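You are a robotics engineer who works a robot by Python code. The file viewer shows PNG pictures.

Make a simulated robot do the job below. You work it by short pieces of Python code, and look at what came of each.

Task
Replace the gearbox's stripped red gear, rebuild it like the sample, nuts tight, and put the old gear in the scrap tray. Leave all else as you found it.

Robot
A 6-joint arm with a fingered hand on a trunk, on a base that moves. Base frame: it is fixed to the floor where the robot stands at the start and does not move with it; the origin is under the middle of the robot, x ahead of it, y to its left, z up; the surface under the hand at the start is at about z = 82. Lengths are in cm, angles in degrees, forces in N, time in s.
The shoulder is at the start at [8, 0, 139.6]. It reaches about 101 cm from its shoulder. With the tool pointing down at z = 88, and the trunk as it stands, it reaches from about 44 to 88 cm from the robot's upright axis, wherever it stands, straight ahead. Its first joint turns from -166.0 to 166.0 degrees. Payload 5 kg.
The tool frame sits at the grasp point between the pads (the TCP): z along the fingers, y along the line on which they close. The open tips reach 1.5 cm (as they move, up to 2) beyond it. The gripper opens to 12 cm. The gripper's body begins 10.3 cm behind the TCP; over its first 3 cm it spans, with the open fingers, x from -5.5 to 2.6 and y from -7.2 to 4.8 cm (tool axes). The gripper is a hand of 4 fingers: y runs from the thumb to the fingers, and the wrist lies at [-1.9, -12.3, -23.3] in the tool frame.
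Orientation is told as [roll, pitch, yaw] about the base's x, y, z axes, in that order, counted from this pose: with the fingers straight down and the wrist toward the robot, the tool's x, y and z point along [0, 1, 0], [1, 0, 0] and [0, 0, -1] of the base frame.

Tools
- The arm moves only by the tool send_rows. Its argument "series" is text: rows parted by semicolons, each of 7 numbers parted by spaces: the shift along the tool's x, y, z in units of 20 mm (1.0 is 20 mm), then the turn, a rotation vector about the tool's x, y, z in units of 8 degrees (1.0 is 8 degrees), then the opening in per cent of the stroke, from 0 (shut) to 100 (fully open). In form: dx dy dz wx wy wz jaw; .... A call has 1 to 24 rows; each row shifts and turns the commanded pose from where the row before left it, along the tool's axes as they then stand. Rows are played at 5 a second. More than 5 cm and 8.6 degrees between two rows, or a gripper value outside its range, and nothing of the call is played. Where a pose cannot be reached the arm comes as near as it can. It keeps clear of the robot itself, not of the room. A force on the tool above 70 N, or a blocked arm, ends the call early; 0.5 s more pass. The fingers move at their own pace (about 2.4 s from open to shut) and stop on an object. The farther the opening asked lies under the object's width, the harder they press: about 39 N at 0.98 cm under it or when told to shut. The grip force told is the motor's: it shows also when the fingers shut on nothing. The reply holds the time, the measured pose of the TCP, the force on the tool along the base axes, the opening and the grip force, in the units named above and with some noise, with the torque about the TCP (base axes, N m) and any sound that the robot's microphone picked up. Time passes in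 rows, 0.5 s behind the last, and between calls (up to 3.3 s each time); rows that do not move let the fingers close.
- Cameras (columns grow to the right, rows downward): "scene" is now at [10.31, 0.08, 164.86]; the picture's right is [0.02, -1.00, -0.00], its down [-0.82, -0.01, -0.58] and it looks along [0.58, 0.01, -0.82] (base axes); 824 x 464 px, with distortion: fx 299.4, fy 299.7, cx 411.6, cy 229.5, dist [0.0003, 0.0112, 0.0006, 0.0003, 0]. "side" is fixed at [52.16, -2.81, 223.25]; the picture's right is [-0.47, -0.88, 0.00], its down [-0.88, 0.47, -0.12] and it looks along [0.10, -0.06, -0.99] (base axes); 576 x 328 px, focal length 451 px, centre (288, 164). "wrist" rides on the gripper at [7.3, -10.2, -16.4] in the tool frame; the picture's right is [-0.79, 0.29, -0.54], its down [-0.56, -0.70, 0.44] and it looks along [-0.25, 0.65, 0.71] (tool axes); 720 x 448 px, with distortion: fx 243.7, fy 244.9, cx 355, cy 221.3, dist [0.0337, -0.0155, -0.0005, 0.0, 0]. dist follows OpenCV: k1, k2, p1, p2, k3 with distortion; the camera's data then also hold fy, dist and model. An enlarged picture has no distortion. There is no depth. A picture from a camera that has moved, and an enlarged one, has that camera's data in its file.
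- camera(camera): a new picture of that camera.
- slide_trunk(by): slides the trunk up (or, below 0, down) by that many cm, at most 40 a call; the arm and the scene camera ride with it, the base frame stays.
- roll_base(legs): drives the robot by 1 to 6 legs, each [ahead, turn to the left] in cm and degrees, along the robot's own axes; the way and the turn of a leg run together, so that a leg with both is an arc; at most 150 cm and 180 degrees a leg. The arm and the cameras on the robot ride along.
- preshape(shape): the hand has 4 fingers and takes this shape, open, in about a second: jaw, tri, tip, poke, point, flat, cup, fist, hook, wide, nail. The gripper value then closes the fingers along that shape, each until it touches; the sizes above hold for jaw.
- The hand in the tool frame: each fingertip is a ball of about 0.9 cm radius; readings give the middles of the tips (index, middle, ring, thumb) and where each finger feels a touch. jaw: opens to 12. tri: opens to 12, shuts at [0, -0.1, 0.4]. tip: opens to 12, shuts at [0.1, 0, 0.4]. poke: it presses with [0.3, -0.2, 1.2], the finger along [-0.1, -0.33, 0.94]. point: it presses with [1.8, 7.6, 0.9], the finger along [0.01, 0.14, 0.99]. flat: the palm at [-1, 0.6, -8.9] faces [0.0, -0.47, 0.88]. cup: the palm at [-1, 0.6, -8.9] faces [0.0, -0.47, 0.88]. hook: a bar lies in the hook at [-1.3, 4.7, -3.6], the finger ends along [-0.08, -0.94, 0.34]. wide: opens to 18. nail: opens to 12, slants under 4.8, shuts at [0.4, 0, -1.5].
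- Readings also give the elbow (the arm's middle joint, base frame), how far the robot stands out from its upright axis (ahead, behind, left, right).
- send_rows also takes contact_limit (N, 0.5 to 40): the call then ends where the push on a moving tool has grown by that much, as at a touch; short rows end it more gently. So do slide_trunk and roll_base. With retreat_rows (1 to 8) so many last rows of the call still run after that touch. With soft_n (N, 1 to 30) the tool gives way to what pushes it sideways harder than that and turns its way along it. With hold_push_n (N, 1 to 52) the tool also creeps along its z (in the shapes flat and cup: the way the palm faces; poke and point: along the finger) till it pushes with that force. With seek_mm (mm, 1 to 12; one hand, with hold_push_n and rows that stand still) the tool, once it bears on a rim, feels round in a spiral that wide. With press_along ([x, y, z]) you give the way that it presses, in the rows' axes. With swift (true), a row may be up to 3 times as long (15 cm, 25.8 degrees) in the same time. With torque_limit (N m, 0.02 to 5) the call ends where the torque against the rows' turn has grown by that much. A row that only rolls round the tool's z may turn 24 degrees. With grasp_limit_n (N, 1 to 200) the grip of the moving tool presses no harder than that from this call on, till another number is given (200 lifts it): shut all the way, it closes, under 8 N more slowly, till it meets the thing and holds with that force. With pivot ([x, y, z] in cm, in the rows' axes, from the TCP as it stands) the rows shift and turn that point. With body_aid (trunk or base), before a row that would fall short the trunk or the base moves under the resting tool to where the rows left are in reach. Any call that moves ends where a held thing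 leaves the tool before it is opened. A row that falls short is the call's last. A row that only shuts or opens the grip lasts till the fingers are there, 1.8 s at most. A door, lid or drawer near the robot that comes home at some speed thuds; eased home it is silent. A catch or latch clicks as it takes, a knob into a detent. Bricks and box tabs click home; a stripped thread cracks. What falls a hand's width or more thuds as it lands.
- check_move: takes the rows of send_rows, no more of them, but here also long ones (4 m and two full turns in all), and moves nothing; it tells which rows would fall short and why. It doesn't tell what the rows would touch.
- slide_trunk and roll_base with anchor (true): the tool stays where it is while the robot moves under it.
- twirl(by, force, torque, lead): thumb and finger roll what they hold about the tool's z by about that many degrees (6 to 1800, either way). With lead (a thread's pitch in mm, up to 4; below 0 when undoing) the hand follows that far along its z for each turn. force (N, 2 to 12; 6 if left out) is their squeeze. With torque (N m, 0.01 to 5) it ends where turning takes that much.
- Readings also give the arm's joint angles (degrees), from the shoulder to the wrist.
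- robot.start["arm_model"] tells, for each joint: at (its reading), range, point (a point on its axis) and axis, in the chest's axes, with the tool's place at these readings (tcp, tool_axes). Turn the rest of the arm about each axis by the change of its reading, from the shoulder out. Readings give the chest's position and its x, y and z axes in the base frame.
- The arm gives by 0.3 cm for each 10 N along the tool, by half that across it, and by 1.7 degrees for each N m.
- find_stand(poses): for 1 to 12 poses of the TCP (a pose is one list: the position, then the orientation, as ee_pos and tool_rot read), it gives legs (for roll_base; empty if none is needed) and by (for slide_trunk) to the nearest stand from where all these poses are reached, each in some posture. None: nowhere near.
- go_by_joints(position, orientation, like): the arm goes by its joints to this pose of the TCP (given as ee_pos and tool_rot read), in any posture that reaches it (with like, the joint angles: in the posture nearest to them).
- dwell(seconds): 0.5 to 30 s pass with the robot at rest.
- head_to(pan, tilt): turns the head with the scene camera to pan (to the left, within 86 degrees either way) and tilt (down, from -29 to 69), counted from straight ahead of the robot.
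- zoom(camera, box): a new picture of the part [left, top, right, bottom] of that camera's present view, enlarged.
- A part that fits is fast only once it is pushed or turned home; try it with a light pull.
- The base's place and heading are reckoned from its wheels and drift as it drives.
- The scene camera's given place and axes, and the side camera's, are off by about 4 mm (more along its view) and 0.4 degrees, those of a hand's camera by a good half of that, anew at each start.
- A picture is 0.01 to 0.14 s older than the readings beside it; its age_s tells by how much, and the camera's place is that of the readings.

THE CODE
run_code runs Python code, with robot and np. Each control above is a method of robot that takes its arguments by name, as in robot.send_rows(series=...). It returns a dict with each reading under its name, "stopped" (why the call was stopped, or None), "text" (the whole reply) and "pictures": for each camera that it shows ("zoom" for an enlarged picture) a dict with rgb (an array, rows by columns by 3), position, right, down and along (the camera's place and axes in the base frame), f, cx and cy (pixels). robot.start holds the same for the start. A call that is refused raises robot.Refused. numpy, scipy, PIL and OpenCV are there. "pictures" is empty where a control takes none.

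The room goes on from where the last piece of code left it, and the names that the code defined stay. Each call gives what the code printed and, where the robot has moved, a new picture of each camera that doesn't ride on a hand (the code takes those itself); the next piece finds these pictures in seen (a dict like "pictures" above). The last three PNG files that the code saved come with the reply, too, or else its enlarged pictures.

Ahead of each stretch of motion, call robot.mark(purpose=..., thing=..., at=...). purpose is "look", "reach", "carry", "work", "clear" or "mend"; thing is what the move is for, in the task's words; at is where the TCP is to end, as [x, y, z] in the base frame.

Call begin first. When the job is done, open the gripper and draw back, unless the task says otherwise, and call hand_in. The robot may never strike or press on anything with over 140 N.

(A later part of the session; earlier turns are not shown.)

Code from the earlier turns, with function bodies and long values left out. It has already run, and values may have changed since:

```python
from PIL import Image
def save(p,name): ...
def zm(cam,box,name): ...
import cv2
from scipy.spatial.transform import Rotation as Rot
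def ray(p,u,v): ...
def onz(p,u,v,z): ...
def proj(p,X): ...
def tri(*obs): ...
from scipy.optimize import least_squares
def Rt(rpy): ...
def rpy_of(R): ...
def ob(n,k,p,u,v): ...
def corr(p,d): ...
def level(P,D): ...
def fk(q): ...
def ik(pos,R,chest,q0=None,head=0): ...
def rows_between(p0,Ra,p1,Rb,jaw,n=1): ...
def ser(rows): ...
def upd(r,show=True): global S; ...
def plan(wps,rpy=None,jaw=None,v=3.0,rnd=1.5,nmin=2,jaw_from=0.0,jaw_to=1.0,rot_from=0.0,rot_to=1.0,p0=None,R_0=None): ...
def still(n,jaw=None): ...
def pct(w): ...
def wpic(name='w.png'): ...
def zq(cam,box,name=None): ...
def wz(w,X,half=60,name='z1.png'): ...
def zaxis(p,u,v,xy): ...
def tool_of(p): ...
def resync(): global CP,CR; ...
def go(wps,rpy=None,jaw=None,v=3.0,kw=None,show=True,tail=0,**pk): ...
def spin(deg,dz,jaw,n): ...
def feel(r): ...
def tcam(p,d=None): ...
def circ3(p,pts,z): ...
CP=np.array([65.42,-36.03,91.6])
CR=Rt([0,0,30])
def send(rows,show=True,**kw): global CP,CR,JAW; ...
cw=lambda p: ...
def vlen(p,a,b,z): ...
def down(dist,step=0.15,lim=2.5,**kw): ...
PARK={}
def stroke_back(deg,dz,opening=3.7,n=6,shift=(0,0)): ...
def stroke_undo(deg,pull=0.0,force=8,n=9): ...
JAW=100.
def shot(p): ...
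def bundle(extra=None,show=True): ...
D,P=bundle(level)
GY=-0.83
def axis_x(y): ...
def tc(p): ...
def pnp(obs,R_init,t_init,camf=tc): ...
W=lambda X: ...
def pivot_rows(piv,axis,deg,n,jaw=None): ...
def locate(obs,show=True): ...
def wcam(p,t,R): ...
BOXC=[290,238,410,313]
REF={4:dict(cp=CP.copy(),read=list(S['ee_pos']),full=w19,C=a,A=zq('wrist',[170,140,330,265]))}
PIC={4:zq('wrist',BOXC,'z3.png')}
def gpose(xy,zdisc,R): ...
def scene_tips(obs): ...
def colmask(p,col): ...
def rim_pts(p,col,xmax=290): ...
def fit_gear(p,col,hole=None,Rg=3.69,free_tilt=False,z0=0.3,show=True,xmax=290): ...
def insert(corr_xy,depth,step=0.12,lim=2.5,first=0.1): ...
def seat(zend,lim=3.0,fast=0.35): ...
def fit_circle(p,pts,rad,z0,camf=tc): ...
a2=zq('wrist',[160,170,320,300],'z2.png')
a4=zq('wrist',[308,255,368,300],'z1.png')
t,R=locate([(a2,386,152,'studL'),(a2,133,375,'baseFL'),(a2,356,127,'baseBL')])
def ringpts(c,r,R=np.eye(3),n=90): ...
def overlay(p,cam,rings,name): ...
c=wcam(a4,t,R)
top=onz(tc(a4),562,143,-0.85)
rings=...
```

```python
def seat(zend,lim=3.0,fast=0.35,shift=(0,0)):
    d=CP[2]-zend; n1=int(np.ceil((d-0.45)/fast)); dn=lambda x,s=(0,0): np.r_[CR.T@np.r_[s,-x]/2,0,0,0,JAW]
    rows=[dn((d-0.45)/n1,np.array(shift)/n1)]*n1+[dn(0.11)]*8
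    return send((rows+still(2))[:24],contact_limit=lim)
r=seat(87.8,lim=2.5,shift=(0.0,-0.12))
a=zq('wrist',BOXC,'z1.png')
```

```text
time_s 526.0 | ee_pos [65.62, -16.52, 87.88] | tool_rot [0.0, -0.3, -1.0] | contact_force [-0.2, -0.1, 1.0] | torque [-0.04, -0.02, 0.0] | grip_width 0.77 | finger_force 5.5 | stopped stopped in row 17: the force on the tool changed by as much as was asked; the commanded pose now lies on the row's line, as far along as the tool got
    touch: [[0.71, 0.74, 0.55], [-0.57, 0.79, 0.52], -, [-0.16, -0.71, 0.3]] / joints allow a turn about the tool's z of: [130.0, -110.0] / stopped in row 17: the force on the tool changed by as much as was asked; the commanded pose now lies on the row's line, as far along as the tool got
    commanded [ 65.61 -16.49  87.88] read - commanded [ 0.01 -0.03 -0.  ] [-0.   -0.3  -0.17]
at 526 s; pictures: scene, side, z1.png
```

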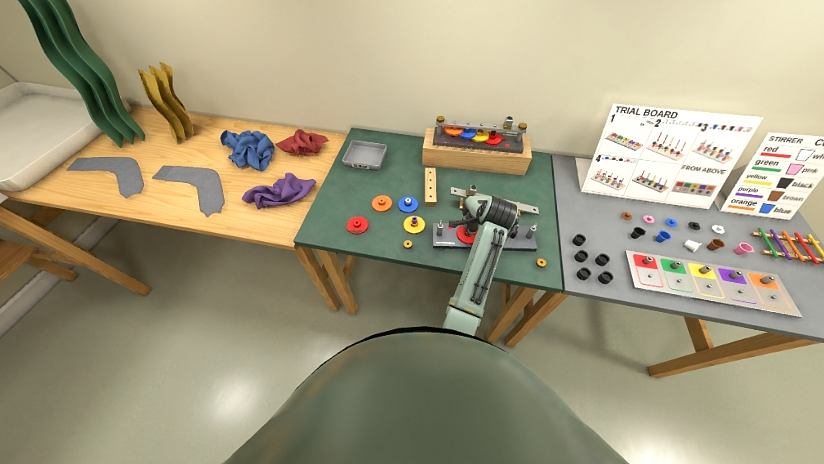

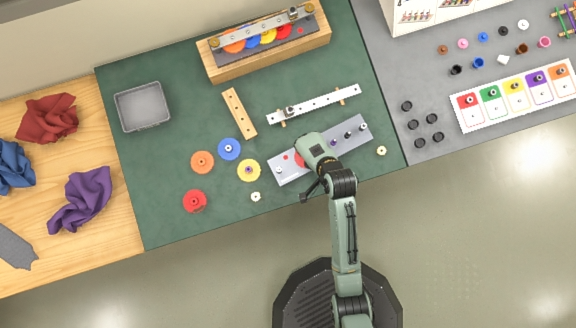

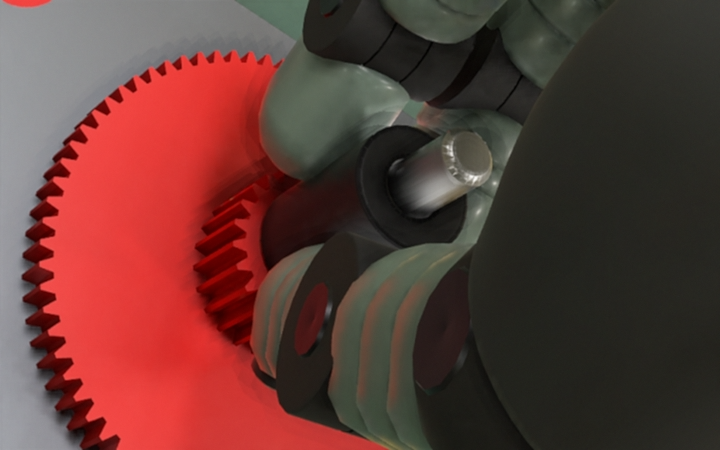

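```python
robot.mark(purpose='clear',thing='black sleeve',at=[65.6,-16.5,93])
send(still(1,pct(3.0)),show=False)
robot.mark(purpose='reach',thing='yellow gear with its purple sleeve',at=list(PARK[2]))
r=go([[CP[0],CP[1],94.3],[69,-7,94.3],[*PARK[2][:2],93],[*PARK[2][:2],85.2]],[0,0,GY],pct(3.7),v=2.8,rnd=3,tail=1)
a=zq('wrist',BOXC,'z1.png'); save(PIC[2],'z2.png')
g0=fit_gear(PIC[2],'yellow',None,z0=0.33); g=fit_gear(a,'yellow',None,z0=1.27); gh=fit_gear(REF[2]['held'],'yellow',None,z0=0.33)
b=zq('scene',[450,212,530,252],'z3.png')
```

```text
time_s 531.1 | ee_pos [70.66, 1.34, 85.02] | tool_rot [0.0, -0.2, -1.0] | contact_force [-0.6, 1.1, -0.5] | torque [0.0, 0.0, -0.02] | grip_width 3.62 | finger_force 0.1 | stopped None
    joints allow a turn about the tool's z of: [110.0, -100.0]
    commanded [70.5  1.2 85.2] read - commanded [ 0.16  0.14 -0.18] [-0.   -0.2  -0.17]
gear top [-0.02 -0.24  0.31] tilt [-0. -0.] bottom [-0.02 -0.24  2.26] n 27 rms 0.3374803743237322
gear top [-0.11 -0.22  1.13] tilt [-0. -0.] bottom [-0.11 -0.22  3.08] n 31 rms 0.3388447151687576
gear top [-0.12 -0.15  0.48] tilt [ 0. -0.] bottom [-0.12 -0.15  2.43] n 31 rms 0.5717090376015835
at 531 s; pictures: scene, side, z1.png, z2.png, z3.png
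```

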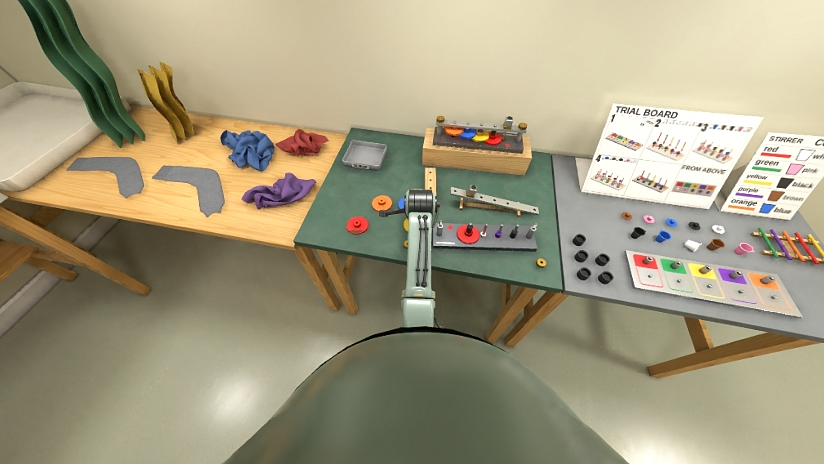

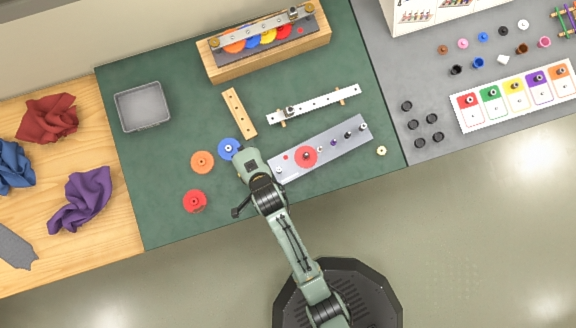

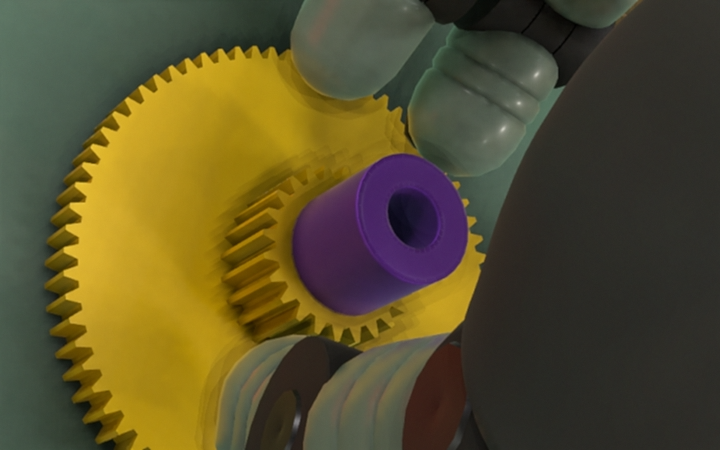

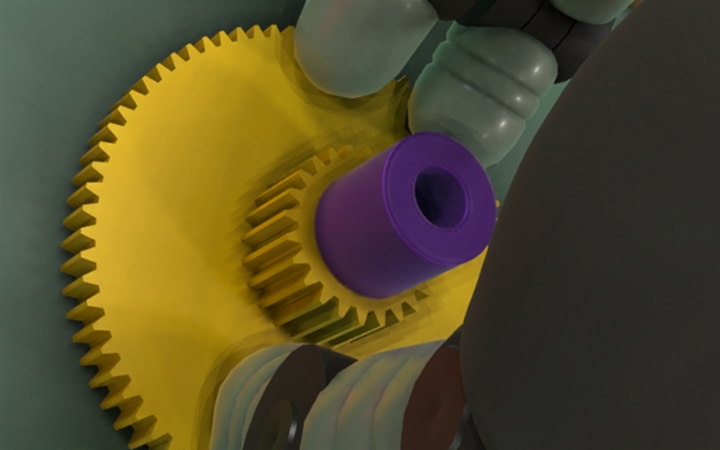

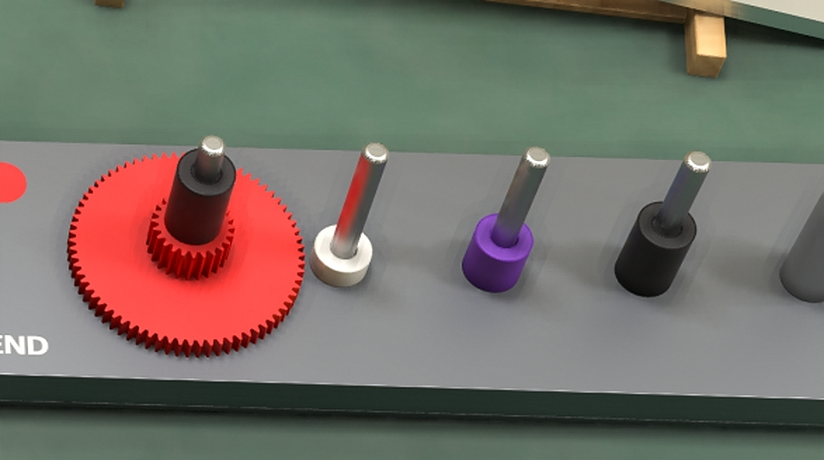

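```python
print('sleeve top',onz(tc(a),414,219,1.13-1.8),onz(tc(PIC[2]),441,197,0.31-1.8))
def grip_gear(g,force=12):
    d=np.array(g)-[0.0,-0.12,0.34]
    rows=[np.r_[d*f/2,0,0,0,pct(w)] for f,w in ((0.35,3.6),(0.4,3.5),(0.25,3.4))]
    send(rows,show=False); return send(still(1,0)+still(2,0),grasp_limit_n=force)
r=grip_gear(g[0])
a0=zq('wrist',BOXC,'z0.png'); g1=fit_gear(a0,'yellow',None,z0=0.33)
```

```text
sleeve top [-0.18 -0.23 -0.67] [-0.06 -0.25 -1.49]
time_s 533.7 | ee_pos [70.5, 1.16, 84.28] | tool_rot [0.0, -0.3, -1.0] | contact_force [-0.1, -0.1, 0.2] | torque [-0.01, -0.04, 0.02] | grip_width 1.17 | finger_force 8.1 | stopped None
    mean force: [0.15, -0.13, 0.5] / touch: [[0.75, 0.69, 0.6], [-0.7, 0.78, 0.53], -, [-0.15, -1.23, 0.31]] / joints allow a turn about the tool's z of: [110.0, -100.0]
    commanded [70.4   1.09 84.41] read - commanded [ 0.1   0.07 -0.13] [-0.   -0.3  -0.17]
gear top [-0.   -0.26  0.38] tilt [ 0. -0.] bottom [-0.   -0.26  2.33] n 29 rms 0.3700279077575045
at 534 s; pictures: scene, side, z0.png
```

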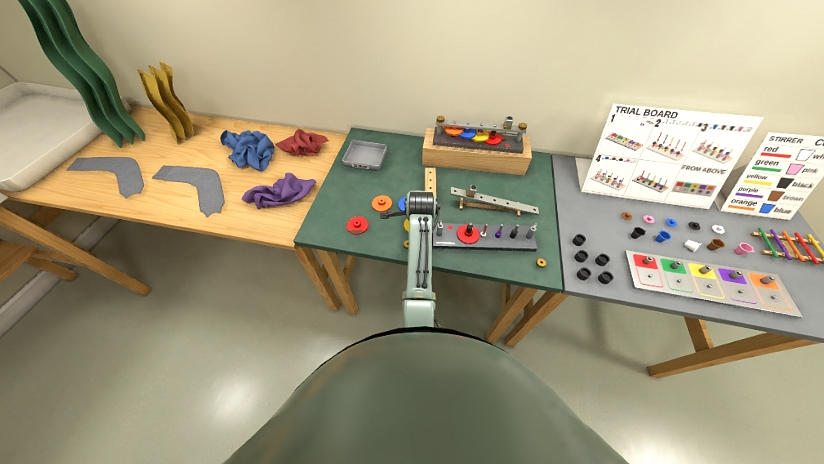

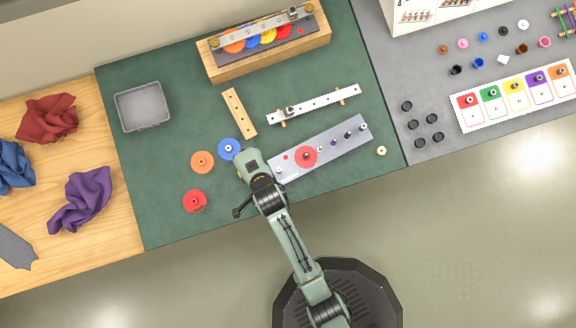

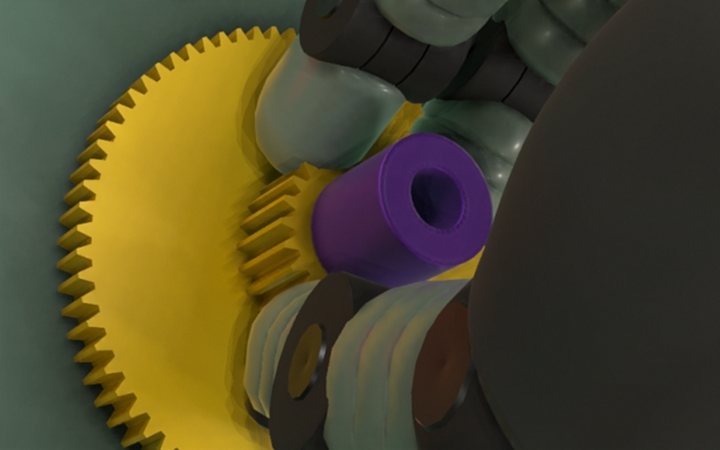

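```python
def stip(p,u,v,z=89.93):
    X=onz(corr(p,D['scene']),u,v,z); f=(X[1]+7.05)/-29.0; return X-(np.array([0.02,-0.045,0])*(1-f)+np.array([0.09,-0.06,0])*f)
TIP={'s1':stip(b,211.5,144),'s2':stip(b,376,151.5),'s3':stip(b,537.5,155),'s4':stip(b,698.5,159.5)}; print(TIP)
tx=TIP['s2'][:2]-(Rt([0,0,GY])@g1[1])[:2]
robot.mark(purpose='carry',thing='yellow gear with its purple sleeve',at=[*tx,87.15])
r=go([[CP[0],CP[1],94.6],[68,-9,95.2],[*tx,95.0],[*tx,92.75]],[0,0,GY],v=2.2,rnd=4,tail=1)
a=zq('wrist',BOXC,'z1.png'); a2=zq('wrist',[115,150,315,290],'z2.png'); a3=zq('wrist',[370,300,490,415],'z3.png')
g2=fit_gear(a,'yellow',None,z0=0.36); g3=fit_gear(a,'yellow',None,z0=0.36,free_tilt=True)
```

```text
{'s1': array([ 65.75, -16.32,  89.93]), 's2': array([ 65.57, -21.23,  89.93]), 's3': array([ 65.54, -26.06,  89.93]), 's4': array([ 65.48, -30.86,  89.93])}
time_s 538.7 | ee_pos [65.92, -21.19, 92.5] | tool_rot [0.0, -0.2, -1.0] | contact_force [0.0, -0.8, -0.2] | torque [-0.01, 0.01, 0.02] | grip_width 1.17 | finger_force 8.9 | stopped None
    touch: [[0.75, 0.73, 0.45], [-0.62, 0.78, 0.4], -, [0.04, -1.18, 0.4]] / joints allow a turn about the tool's z of: [120.0, -110.0]
    commanded [ 65.83 -21.24  92.75] read - commanded [ 0.09  0.05 -0.25] [-0.   -0.2  -0.17]
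gear top [-0.11 -0.13  0.76] tilt [ 0. -0.] bottom [-0.11 -0.13  2.71] n 28 rms 0.7603611747642389
gear top [ 0.01 -0.25  0.38] tilt [ 1.77 -2.06] bottom [-0.06 -0.31  2.33] n 28 rms 0.6926932120261307
at 539 s; pictures: scene, side, z1.png, z2.png, z3.png
```

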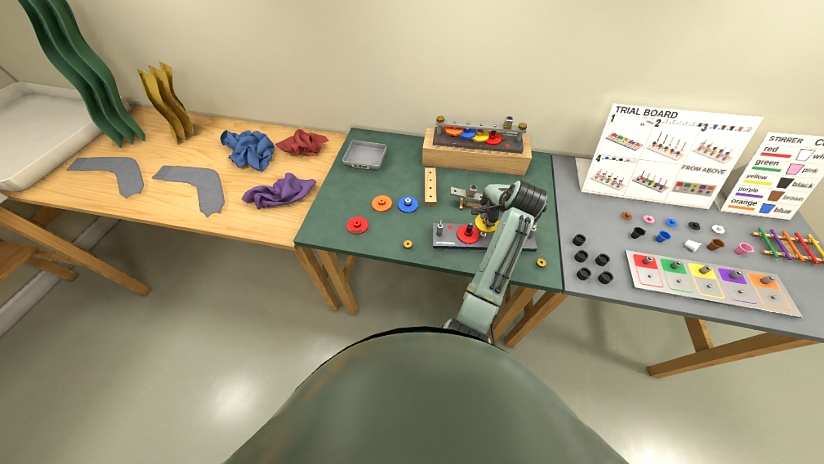

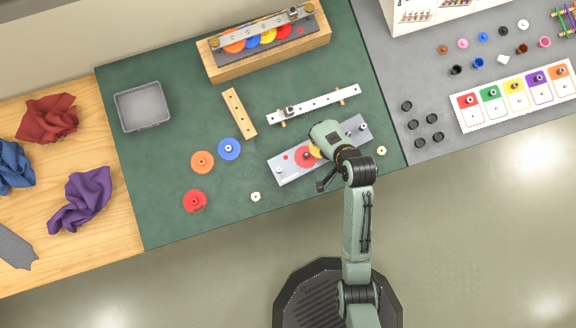

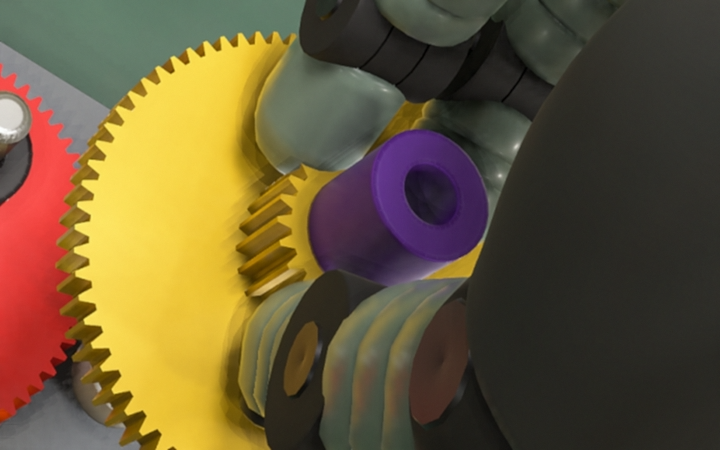

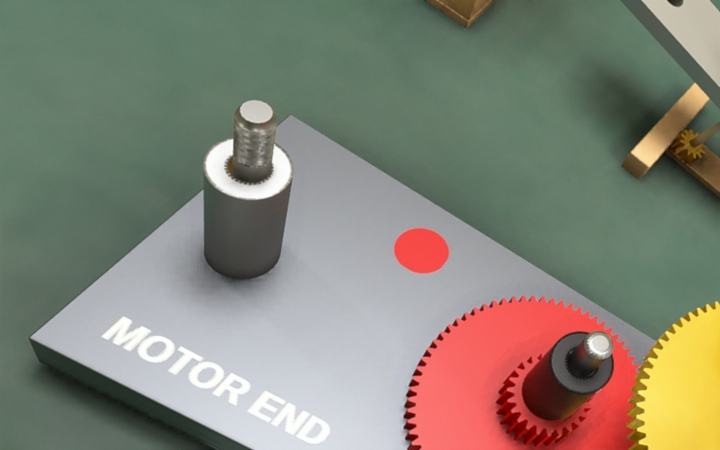

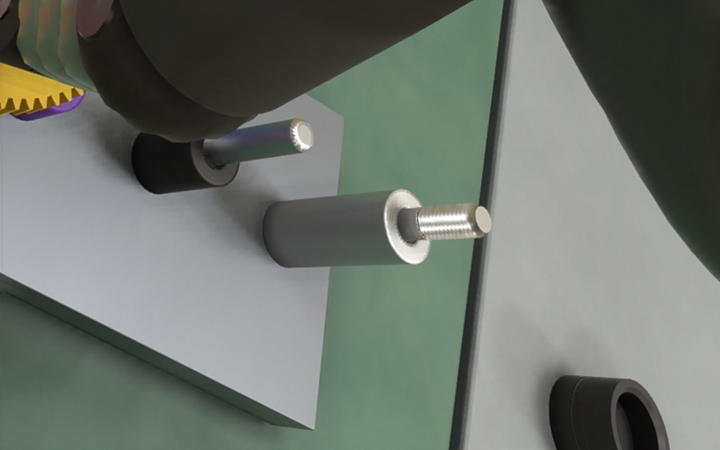

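```python
def fit_gear2(p,col,feats,z0=0.36,zs=0.06,ts=3.0,Rg=3.69,xmax=290,show=True):
    pts=rim_pts(p,col,xmax); c=tc(p); th=np.linspace(0,2*np.pi,360,endpoint=False)
    def f(x):
        Q=Rot.from_rotvec(np.radians([x[3],x[4],0])).as_matrix()
        ring=lambda z:(np.c_[Rg*np.cos(th),Rg*np.sin(th),np.full_like(th,z)]@Q.T+x[:3])
        H=cv2.convexHull(proj(c,np.r_[ring(1.25),ring(1.95)]).astype(np.float32))[:,0,:].astype(float)
        e=H-np.roll(H,1,0); L=np.linalg.norm(e,axis=1); nrm=np.c_[e[:,1],-e[:,0]]/np.maximum(L,1e-9)[:,None]
        nrm*=np.sign(np.sum(nrm*(H-H.mean(0)),1))[:,None]
        d=(pts@nrm.T-np.sum(nrm*H,1)).max(1)
        res=list(d/1.0)+[(x[2]-z0)/zs]+list(x[3:5]/ts)
        for X,uv in feats: res+=list((proj(c,x[:3]+Q@np.array(X))[0]-uv)/0.7)
        return np.array(res)
    s=least_squares(f,[0.01,-0.1,z0,0.1,0.1],loss='soft_l1',x_scale=[1,1,1,10,10],jac=lambda x:np.array([(f(x+h)-f(x-h))/(2*np.abs(h).sum()) for h in np.diag([.01,.01,.01,.1,.1])]).T)
    x=s.x;Q=Rot.from_rotvec(np.radians([x[3],x[4],0])).as_matrix()
    if show: print('gear top',x[:3],'tilt',x[3:],'bottom',x[:3]+Q@[0,0,1.95],'rms',np.sqrt(np.mean(s.fun[:len(pts)]**2)).round(2),s.fun[len(pts):])
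    return x[:3],x[:3]+Q@[0,0,1.95],x[3:]
sl=onz(tc(a0),437,199,g1[0][2]-1.8)-g1[0]; print(sl)
fit_gear2(a0,'yellow',[(sl,(437,199))])
gt,gb,tl=fit_gear2(a,'yellow',[(sl,(431,195))])
t,R=locate([(a2,256,111,'studL'),(a2,29.5,337,'baseFL'),(a2,292,115,'baseBL'),(a3,304.5,136,TIP['s4']),(a3,483,220,'studR'),(a3,314,429,'baseFR')])
print('s1 tip by hand camera',onz(wcam(a2,t,R),599,345,89.93),TIP['s1'])
print('bore bottom',t+R@gb,'axis',R@(gb-gt)/1.95,'shaft',TIP['s2'])
```

```text
[-0.04 -0.   -1.8 ]
gear top [-0.   -0.26  0.38] tilt [0.08 0.01] bottom [-0.   -0.26  2.33] rms 0.36 [ 0.34  0.03  0.    0.07 -0.25]
gear top [-0.01 -0.22  0.47] tilt [ 1.12 -2.01] bottom [-0.08 -0.26  2.42] rms 0.69 [ 1.89  0.37 -0.67  0.19 -0.32]
located [ 66.01 -21.18  92.5 ] [-0.02 -0.12 -1.  ] minus commanded [ 0.18  0.06 -0.25] res [0.01 0.01 0.02 0.03 0.02 0.01]
s1 tip by hand camera [ 65.69 -16.35  89.93] [ 65.75 -16.32  89.93]
bore bottom [ 65.75 -21.26  90.08] axis [-0.02 -0.04 -1.  ] shaft [ 65.57 -21.23  89.93]
at 539 s; pictures: none, as the robot has not moved
```

```python
def adjust(shift,rot_tool_deg,piv_tool,n=3,tail=1):
    """shift (base) the point piv_tool and turn about it"""
    rows=[];p,Rr=CP.copy(),CR.copy();pw=CP+CR@piv_tool
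    for i in range(1,n+1):
        Rn_=CR@Rot.from_rotvec(np.radians(rot_tool_deg)*i/n).as_matrix(); pn=pw+np.array(shift)*i/n-Rn_@piv_tool
        rows.append(np.r_[Rr.T@(pn-p)/2,np.degrees(Rot.from_matrix(Rr.T@Rn_).as_rotvec())/8,JAW]);p,Rr=pn,Rn_
    return rows+still(tail)
robot.mark(purpose='work',thing='yellow gear with its purple sleeve',at=[*tx,87.15])
r=send(adjust([-0.18,0.03,0.08],np.array([-1.0,1.7,0]),gb))
a=zq('wrist',BOXC,'z1.png'); a2=zq('wrist',[115,150,315,290],'z2.png'); a3=zq('wrist',[370,300,490,415],'z3.png')
```

```text
time_s 539.9 | ee_pos [65.71, -21.23, 92.88] | tool_rot [1.5, -1.2, -1.1] | contact_force [-0.9, 0.5, 0.4] | torque [-0.02, 0.0, -0.01] | grip_width 1.17 | finger_force 8.2 | stopped None
    touch: [[0.74, 0.67, 0.45], [-0.58, 0.79, 0.41], -, [0.02, -1.18, 0.45]] / joints allow a turn about the tool's z of: [120.0, -110.0]
    commanded [ 65.61 -21.28  92.84] read - commanded [0.1  0.05 0.04] [-0.2  -0.2  -0.26]
at 540 s; pictures: scene, side, z1.png, z2.png, z3.png
```

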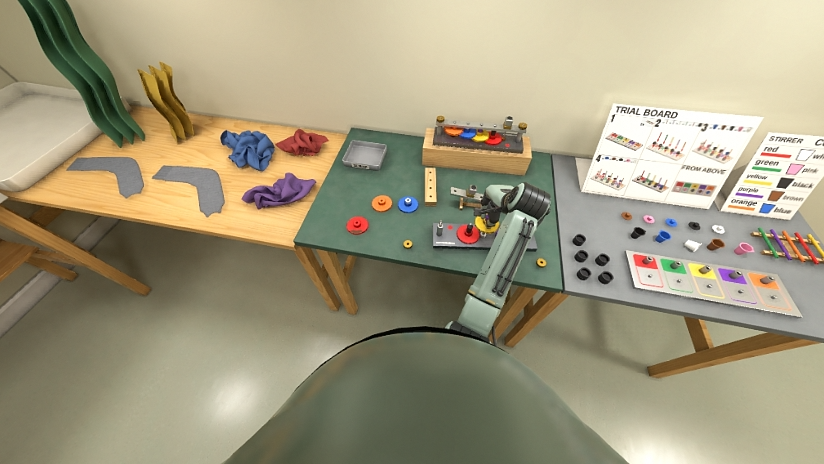

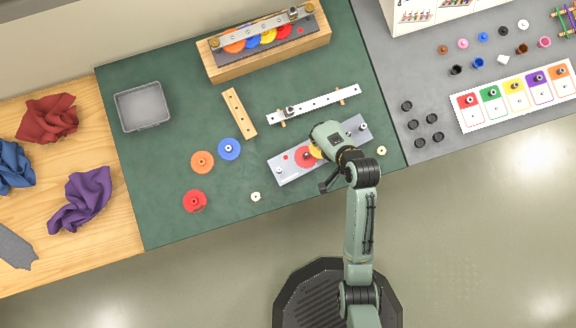

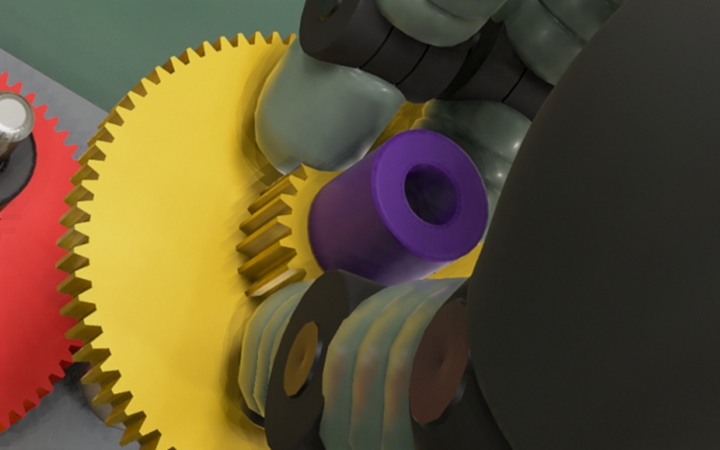

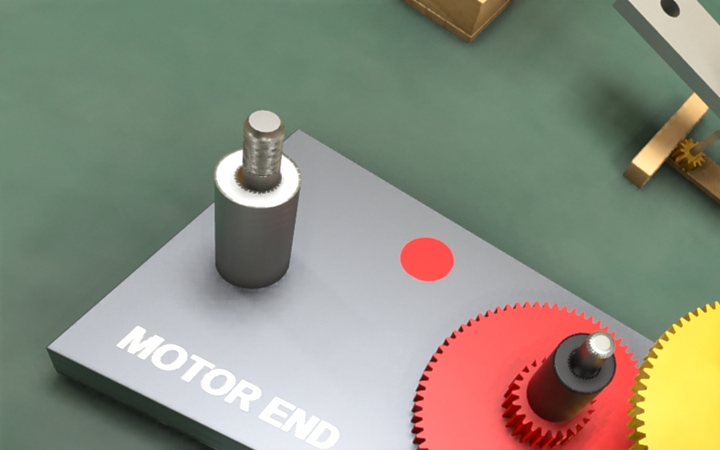

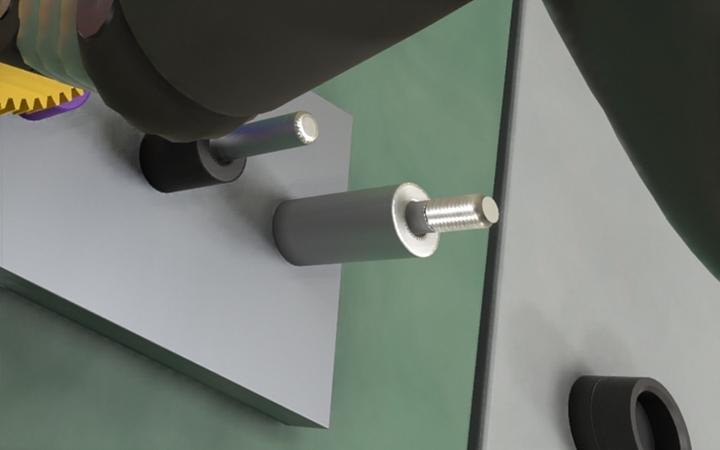

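```python
t,R=locate([(a2,265,121,'studL'),(a2,47,347,'baseFL'),(a2,300,129,'baseBL'),(a3,309.5,128,TIP['s4']),(a3,491,210,'studR'),(a3,329,428,'baseFR')])
e=TIP['s2']-(t+R@gb); print('bore bottom',t+R@gb,'error',e)
r=insert(e[:2],2.2,step=0.13,lim=2.5,first=0.03)
a=zq('wrist',BOXC,'z1.png')
```

```text
located [ 65.75 -21.16  92.71] [ 1.49 -1.09 -1.05] minus commanded [ 0.14  0.12 -0.13] res [0.01 0.01 0.03 0.03 0.02 0.  ]
bore bottom [ 65.53 -21.17  90.28] error [ 0.04 -0.06 -0.35]
time_s 544.3 | ee_pos [65.68, -21.36, 90.32] | tool_rot [1.5, -1.2, -1.1] | contact_force [-0.3, 0.2, -0.7] | torque [0.0, 0.01, 0.05] | grip_width 1.16 | finger_force 8.2 | stopped None
    mean force: [0.15, -0.06, -0.27] / touch: [[0.83, 0.68, 0.53], [-0.77, 0.73, 0.47], -, [0.01, -1.3, 0.41]] / joints allow a turn about the tool's z of: [130.0, -100.0]
    commanded [ 65.65 -21.34  90.64] read - commanded [ 0.03 -0.02 -0.32] [-0.2  -0.2  -0.26]
at 544 s; pictures: scene, side, z1.png
```

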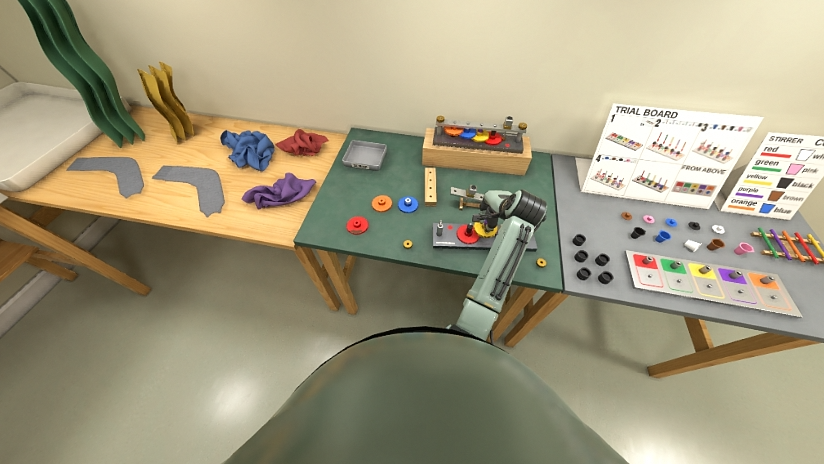

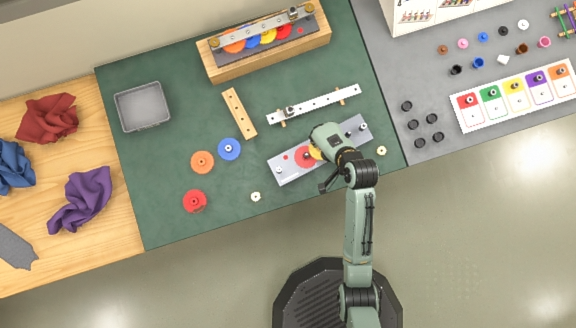

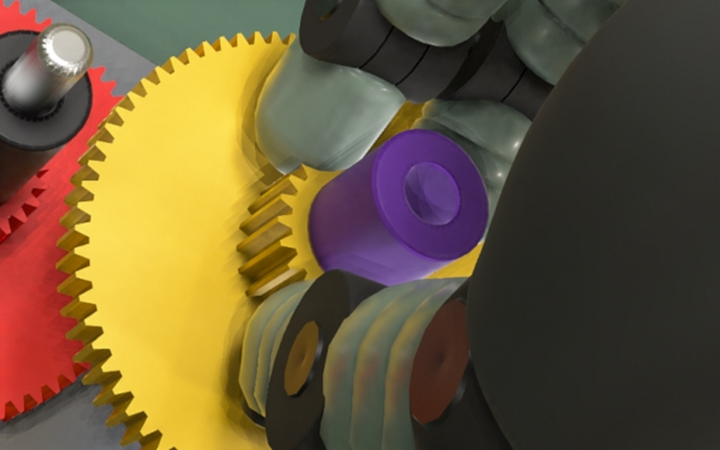

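```python
r=down(1.6,0.16,2.5)
a=zq('wrist',BOXC,'z1.png')
```

```text
time_s 546.9 | ee_pos [65.65, -21.21, 88.77] | tool_rot [1.5, -1.2, -1.1] | contact_force [-0.4, -0.5, -0.3] | torque [-0.01, 0.03, -0.02] | grip_width 1.06 | finger_force 8.2 | stopped None
    touch: [[0.79, 0.74, 0.39], [-0.74, 0.83, 0.38], -, [-0.02, -1.11, 0.42]] / joints allow a turn about the tool's z of: [160.0, -100.0]
    commanded [ 65.65 -21.34  89.03] read - commanded [-0.    0.13 -0.26] [-0.2  -0.2  -0.26]
at 547 s; pictures: scene, side, z1.png
```

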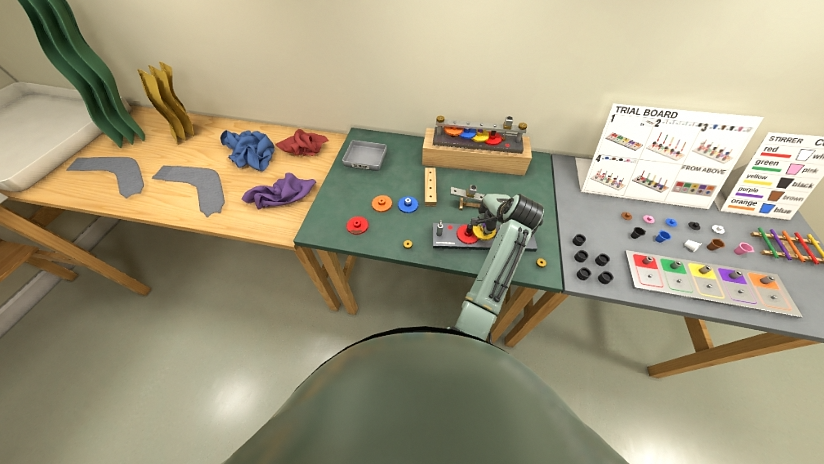

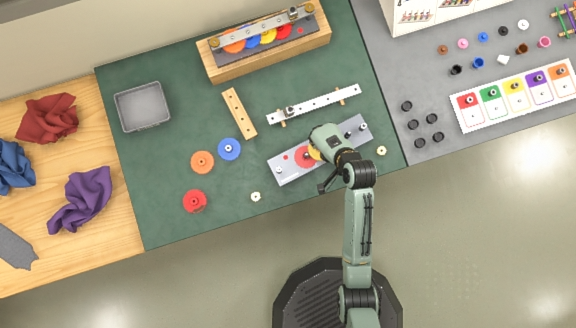

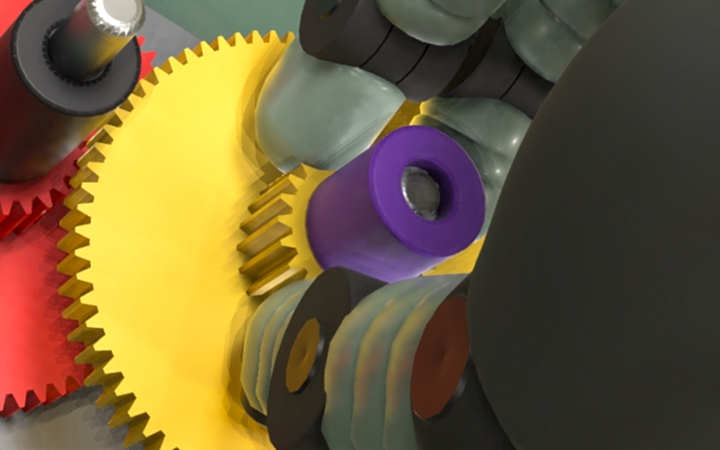

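```python
CP[2]=88.8
r=down(1.9,0.11,2.5)
a=zq('wrist',BOXC,'z1.png'); a2=zq('wrist',[230,200,350,300],'z2.png')
```

```text
time_s 550.9 | ee_pos [65.7, -21.36, 87.13] | tool_rot [1.5, -1.1, -1.1] | contact_force [-0.5, -1.0, -0.3] | torque [0.01, 0.02, 0.03] | grip_width 1.07 | finger_force 9.1 | stopped stopped in row 17: the force on the tool changed by as much as was asked; the commanded pose now lies on the row's line, as far along as the tool got
    touch: [[0.91, 0.65, 0.48], [-0.81, 0.77, 0.52], -, [-0.11, -1.14, 0.38]] / joints allow a turn about the tool's z of: [150.0, -90.0] / stopped in row 17: the force on the tool changed by as much as was asked; the commanded pose now lies on the row's line, as far along as the tool got
    commanded [ 65.65 -21.34  87.13] read - commanded [ 0.05 -0.02  0.  ] [-0.2  -0.1  -0.26]
at 551 s; pictures: scene, side, z1.png, z2.png
```

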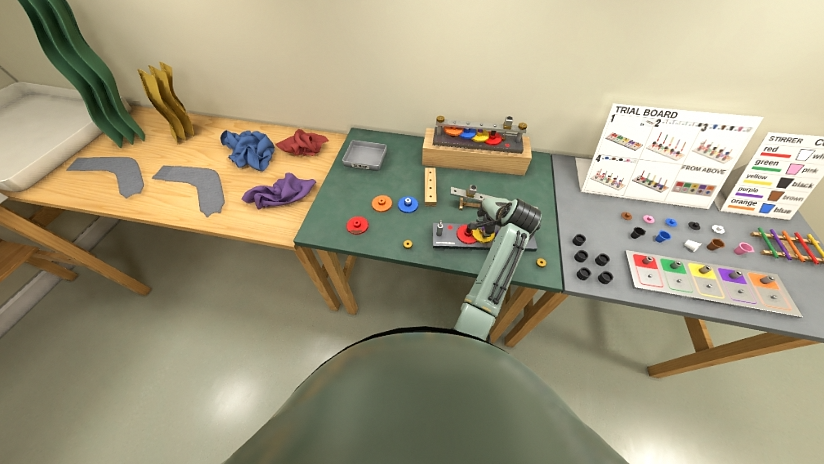

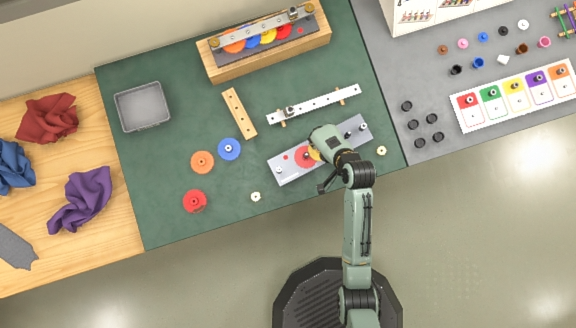

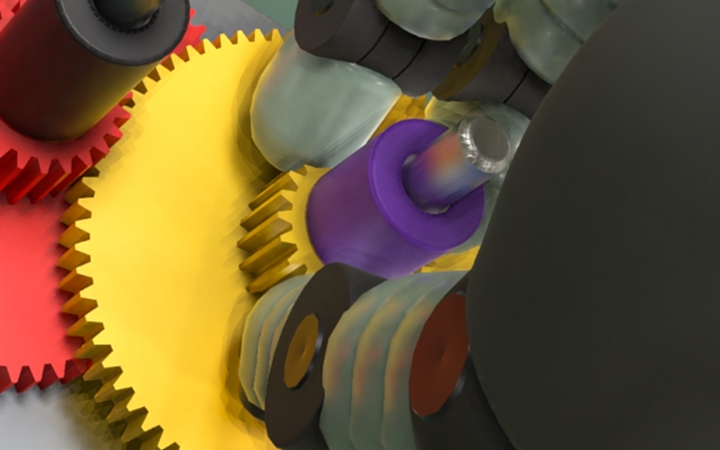

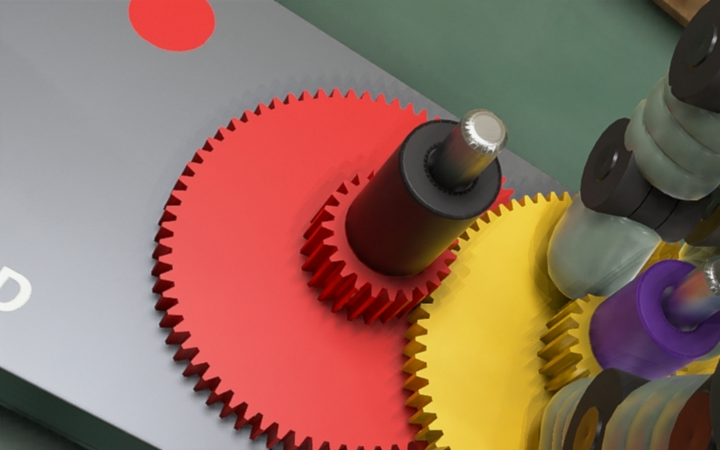

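```python
robot.mark(purpose='clear',thing='yellow gear with its purple sleeve',at=[65.65,-21.3,93])
send(still(1,pct(3.6)),show=False)
robot.mark(purpose='reach',thing='blue gear with its white sleeve',at=list(PARK[3]))
r=go([[CP[0],CP[1],94.3],[70,-10,94.5],[*PARK[3][:2],93],[*PARK[3][:2],85.3]],[0,0,GY],pct(3.7),v=3.0,rnd=3,tail=1,rot_from=0.2)
a=zq('wrist',BOXC,'z1.png')
g0=fit_gear(PIC[3],'blue',None,z0=0.33); g=fit_gear(a,'blue',None,z0=1.35)
b=zq('scene',[450,212,530,252],'z3.png')
```

```text
time_s 557.4 | ee_pos [79.51, 3.8, 85.51] | tool_rot [0.3, -0.5, -1.3] | contact_force [-0.3, 0.1, 0.5] | torque [-0.04, -0.01, -0.03] | grip_width 3.6 | finger_force 0.1 | stopped None
    joints allow a turn about the tool's z of: [70.0, -60.0]
    commanded [79.3  3.6 85.3] read - commanded [0.21 0.2  0.21] [ 0.29 -0.51 -0.47]
gear top [-0.04 -0.01  0.43] tilt [ 0. -0.] bottom [-0.04 -0.01  2.38] n 31 rms 0.34582401452929146
gear top [-0.32 -0.17  1.74] tilt [ 0. -0.] bottom [-0.32 -0.17  3.69] n 32 rms 0.41234439594945715
at 557 s; pictures: scene, side, z1.png, z3.png
```

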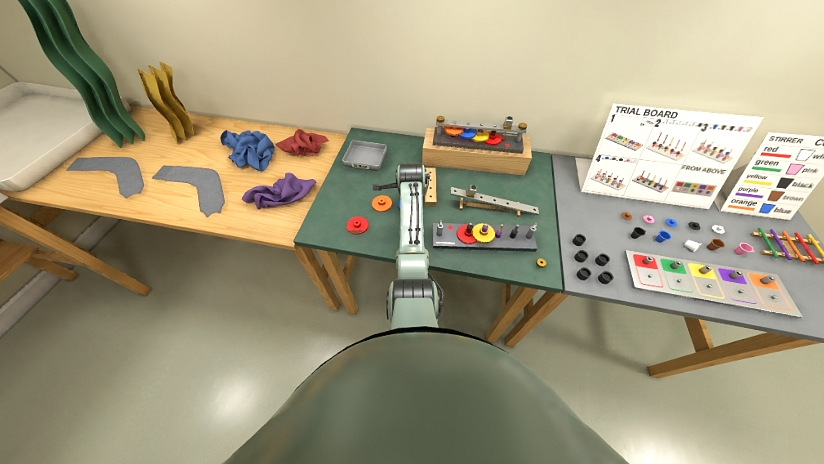

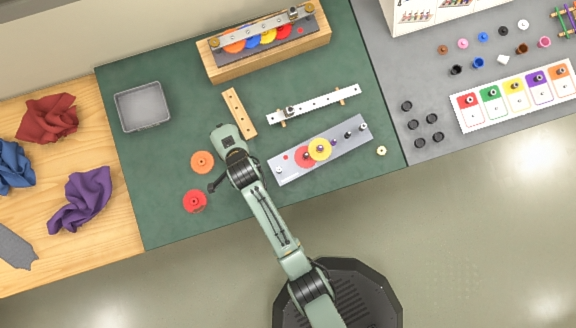

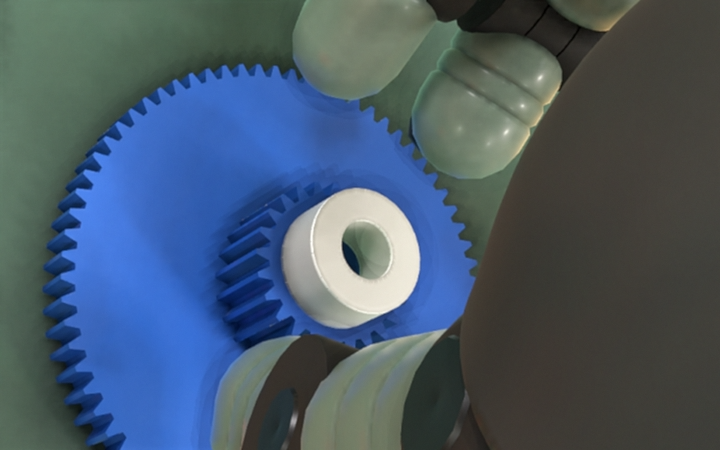

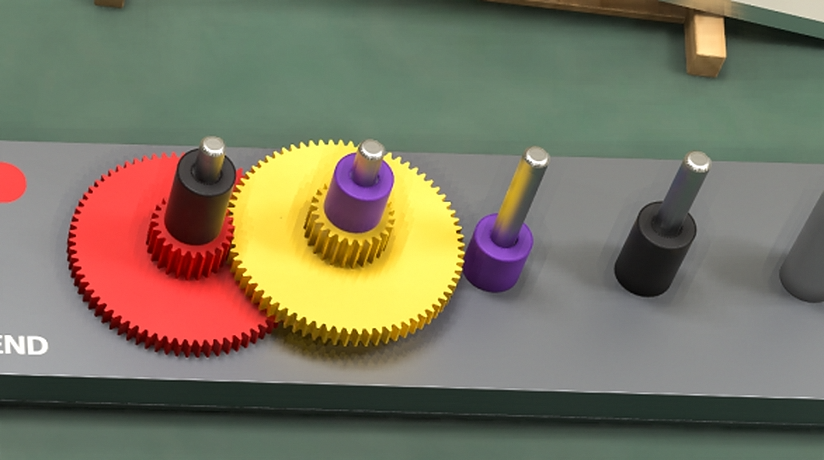

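```python
resync()
gw=CP+CR@np.array([-0.29,-0.21,1.67]); Rg_=Rt([0,0,GY]); tgt=gw-Rg_@np.array([0,-0.10,0.33]); print(tgt)
r=go([tgt],[0,0,GY],pct(3.4),v=0.8,nmin=3)
a0=zq('wrist',BOXC,'z1.png'); g1=fit_gear(a0,'blue',None,z0=0.33)
```

```text
[79.41  3.52 84.17]
time_s 558.5 | ee_pos [79.49, 3.62, 84.33] | tool_rot [-0.1, 0.1, -0.7] | contact_force [1.2, 0.9, 2.6] | torque [0.02, 0.06, -0.02] | grip_width 3.44 | finger_force 0.1 | stopped None
    touch: [-, -, -, [0.56, -3.11, 1.58]] / joints allow a turn about the tool's z of: [70.0, -60.0]
    commanded [79.41  3.52 84.17] read - commanded [0.08 0.1  0.16] [-0.1   0.1   0.13]
gear top [ 0.06 -0.09  0.42] tilt [ 0. -0.] bottom [ 0.06 -0.09  2.37] n 29 rms 0.29769640967682764
at 558 s; pictures: scene, side, z1.png
```

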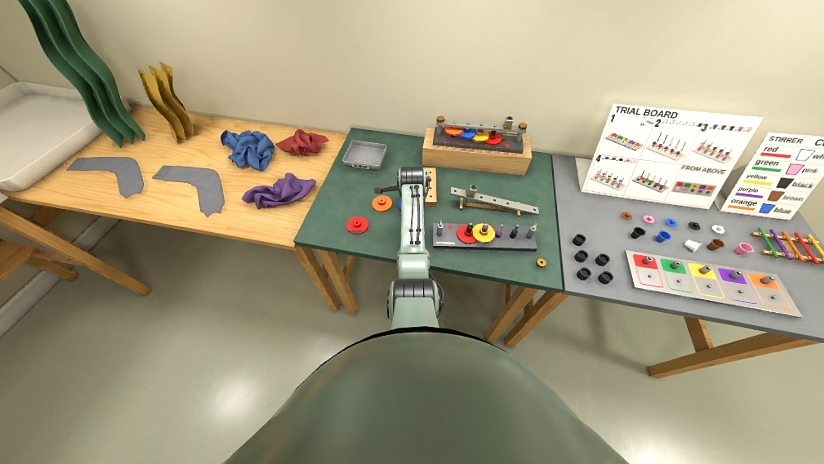

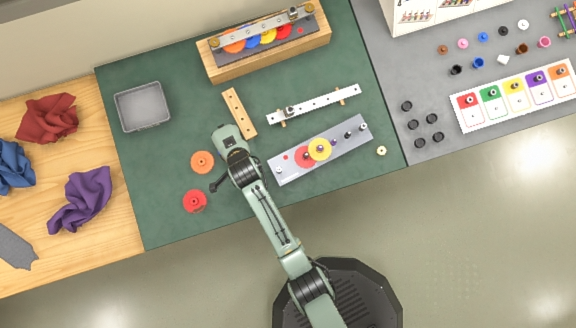

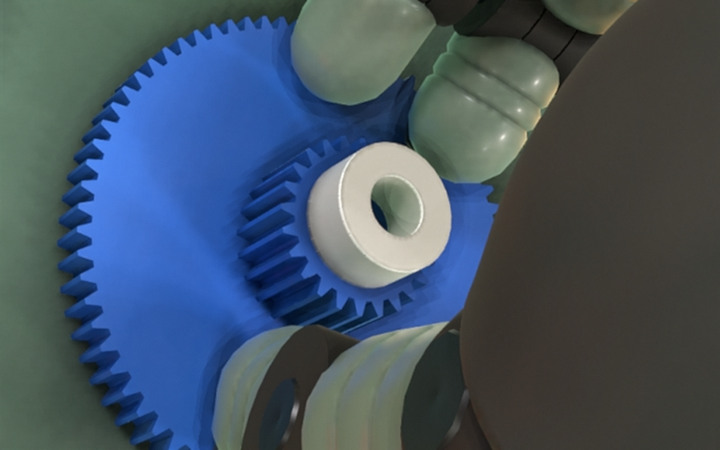

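```python
sl=onz(tc(a0),397,206,g1[0][2]-0.9)-g1[0]; print('sleeve',sl)
r=send(still(1,0)+still(2,0),grasp_limit_n=12)
a0=zq('wrist',BOXC,'z0.png'); g1=fit_gear(a0,'blue',None,z0=0.38)
TIP={'s1':stip(b,212,145),'s2':stip(b,371.5,147.5),'s3':stip(b,537.5,155),'s4':stip(b,698.5,159.5)}; print(TIP)
tx=TIP['s3'][:2]-(Rt([0,0,GY])@g1[1])[:2]
robot.mark(purpose='carry',thing='blue gear with its white sleeve',at=[*tx,88.05])
r=go([[CP[0],CP[1],94.0],[70,-12,95.3],[*tx,95.0],[*tx,92.8]],[0,0,GY],v=2.6,rnd=4,tail=1)
a=zq('wrist',BOXC,'z1.png'); a2=zq('wrist',[40,110,310,290],'z2.png'); a3=zq('wrist',[340,295,460,400],'z3.png')
```

```text
sleeve [-0.03  0.01 -0.9 ]
time_s 560.2 | ee_pos [79.45, 3.62, 84.31] | tool_rot [-0.1, 0.2, -0.7] | contact_force [-0.7, -0.1, 1.6] | torque [0.03, 0.06, -0.06] | grip_width 1.4 | finger_force 12.1 | stopped None
    mean force: [-0.01, 0.1, 2.71] / touch: [[0.76, 1.04, 0.41], [-0.64, 1.1, 0.53], -, [0.04, -1.1, 0.64]] / joints allow a turn about the tool's z of: [70.0, -60.0]
    commanded [79.41  3.52 84.17] read - commanded [0.04 0.1  0.14] [-0.1   0.2   0.13]
gear top [0.04 0.15 0.43] tilt [ 0. -0.] bottom [0.04 0.15 2.38] n 34 rms 0.3567118046890509
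{'s1': array([ 65.7 , -16.35,  89.93]), 's2': array([ 65.71, -21.13,  89.93]), 's3': array([ 65.53, -26.07,  89.93]), 's4': array([ 65.46, -30.87,  89.93])}
time_s 565.3 | ee_pos [65.6, -26.32, 93.03] | tool_rot [-0.2, 0.3, -0.7] | contact_force [0.3, 0.0, -1.1] | torque [0.01, 0.0, 0.02] | grip_width 1.39 | finger_force 11.8 | stopped None
    touch: [[0.81, 1.15, 0.45], [-0.67, 1.11, 0.48], -, [0.06, -1.0, 0.44]] / joints allow a turn about the tool's z of: [130.0, -90.0]
    commanded [ 65.38 -26.11  92.8 ] read - commanded [ 0.22 -0.21  0.23] [-0.2   0.3   0.13]
at 565 s; pictures: scene, side, z1.png, z2.png, z3.png
```

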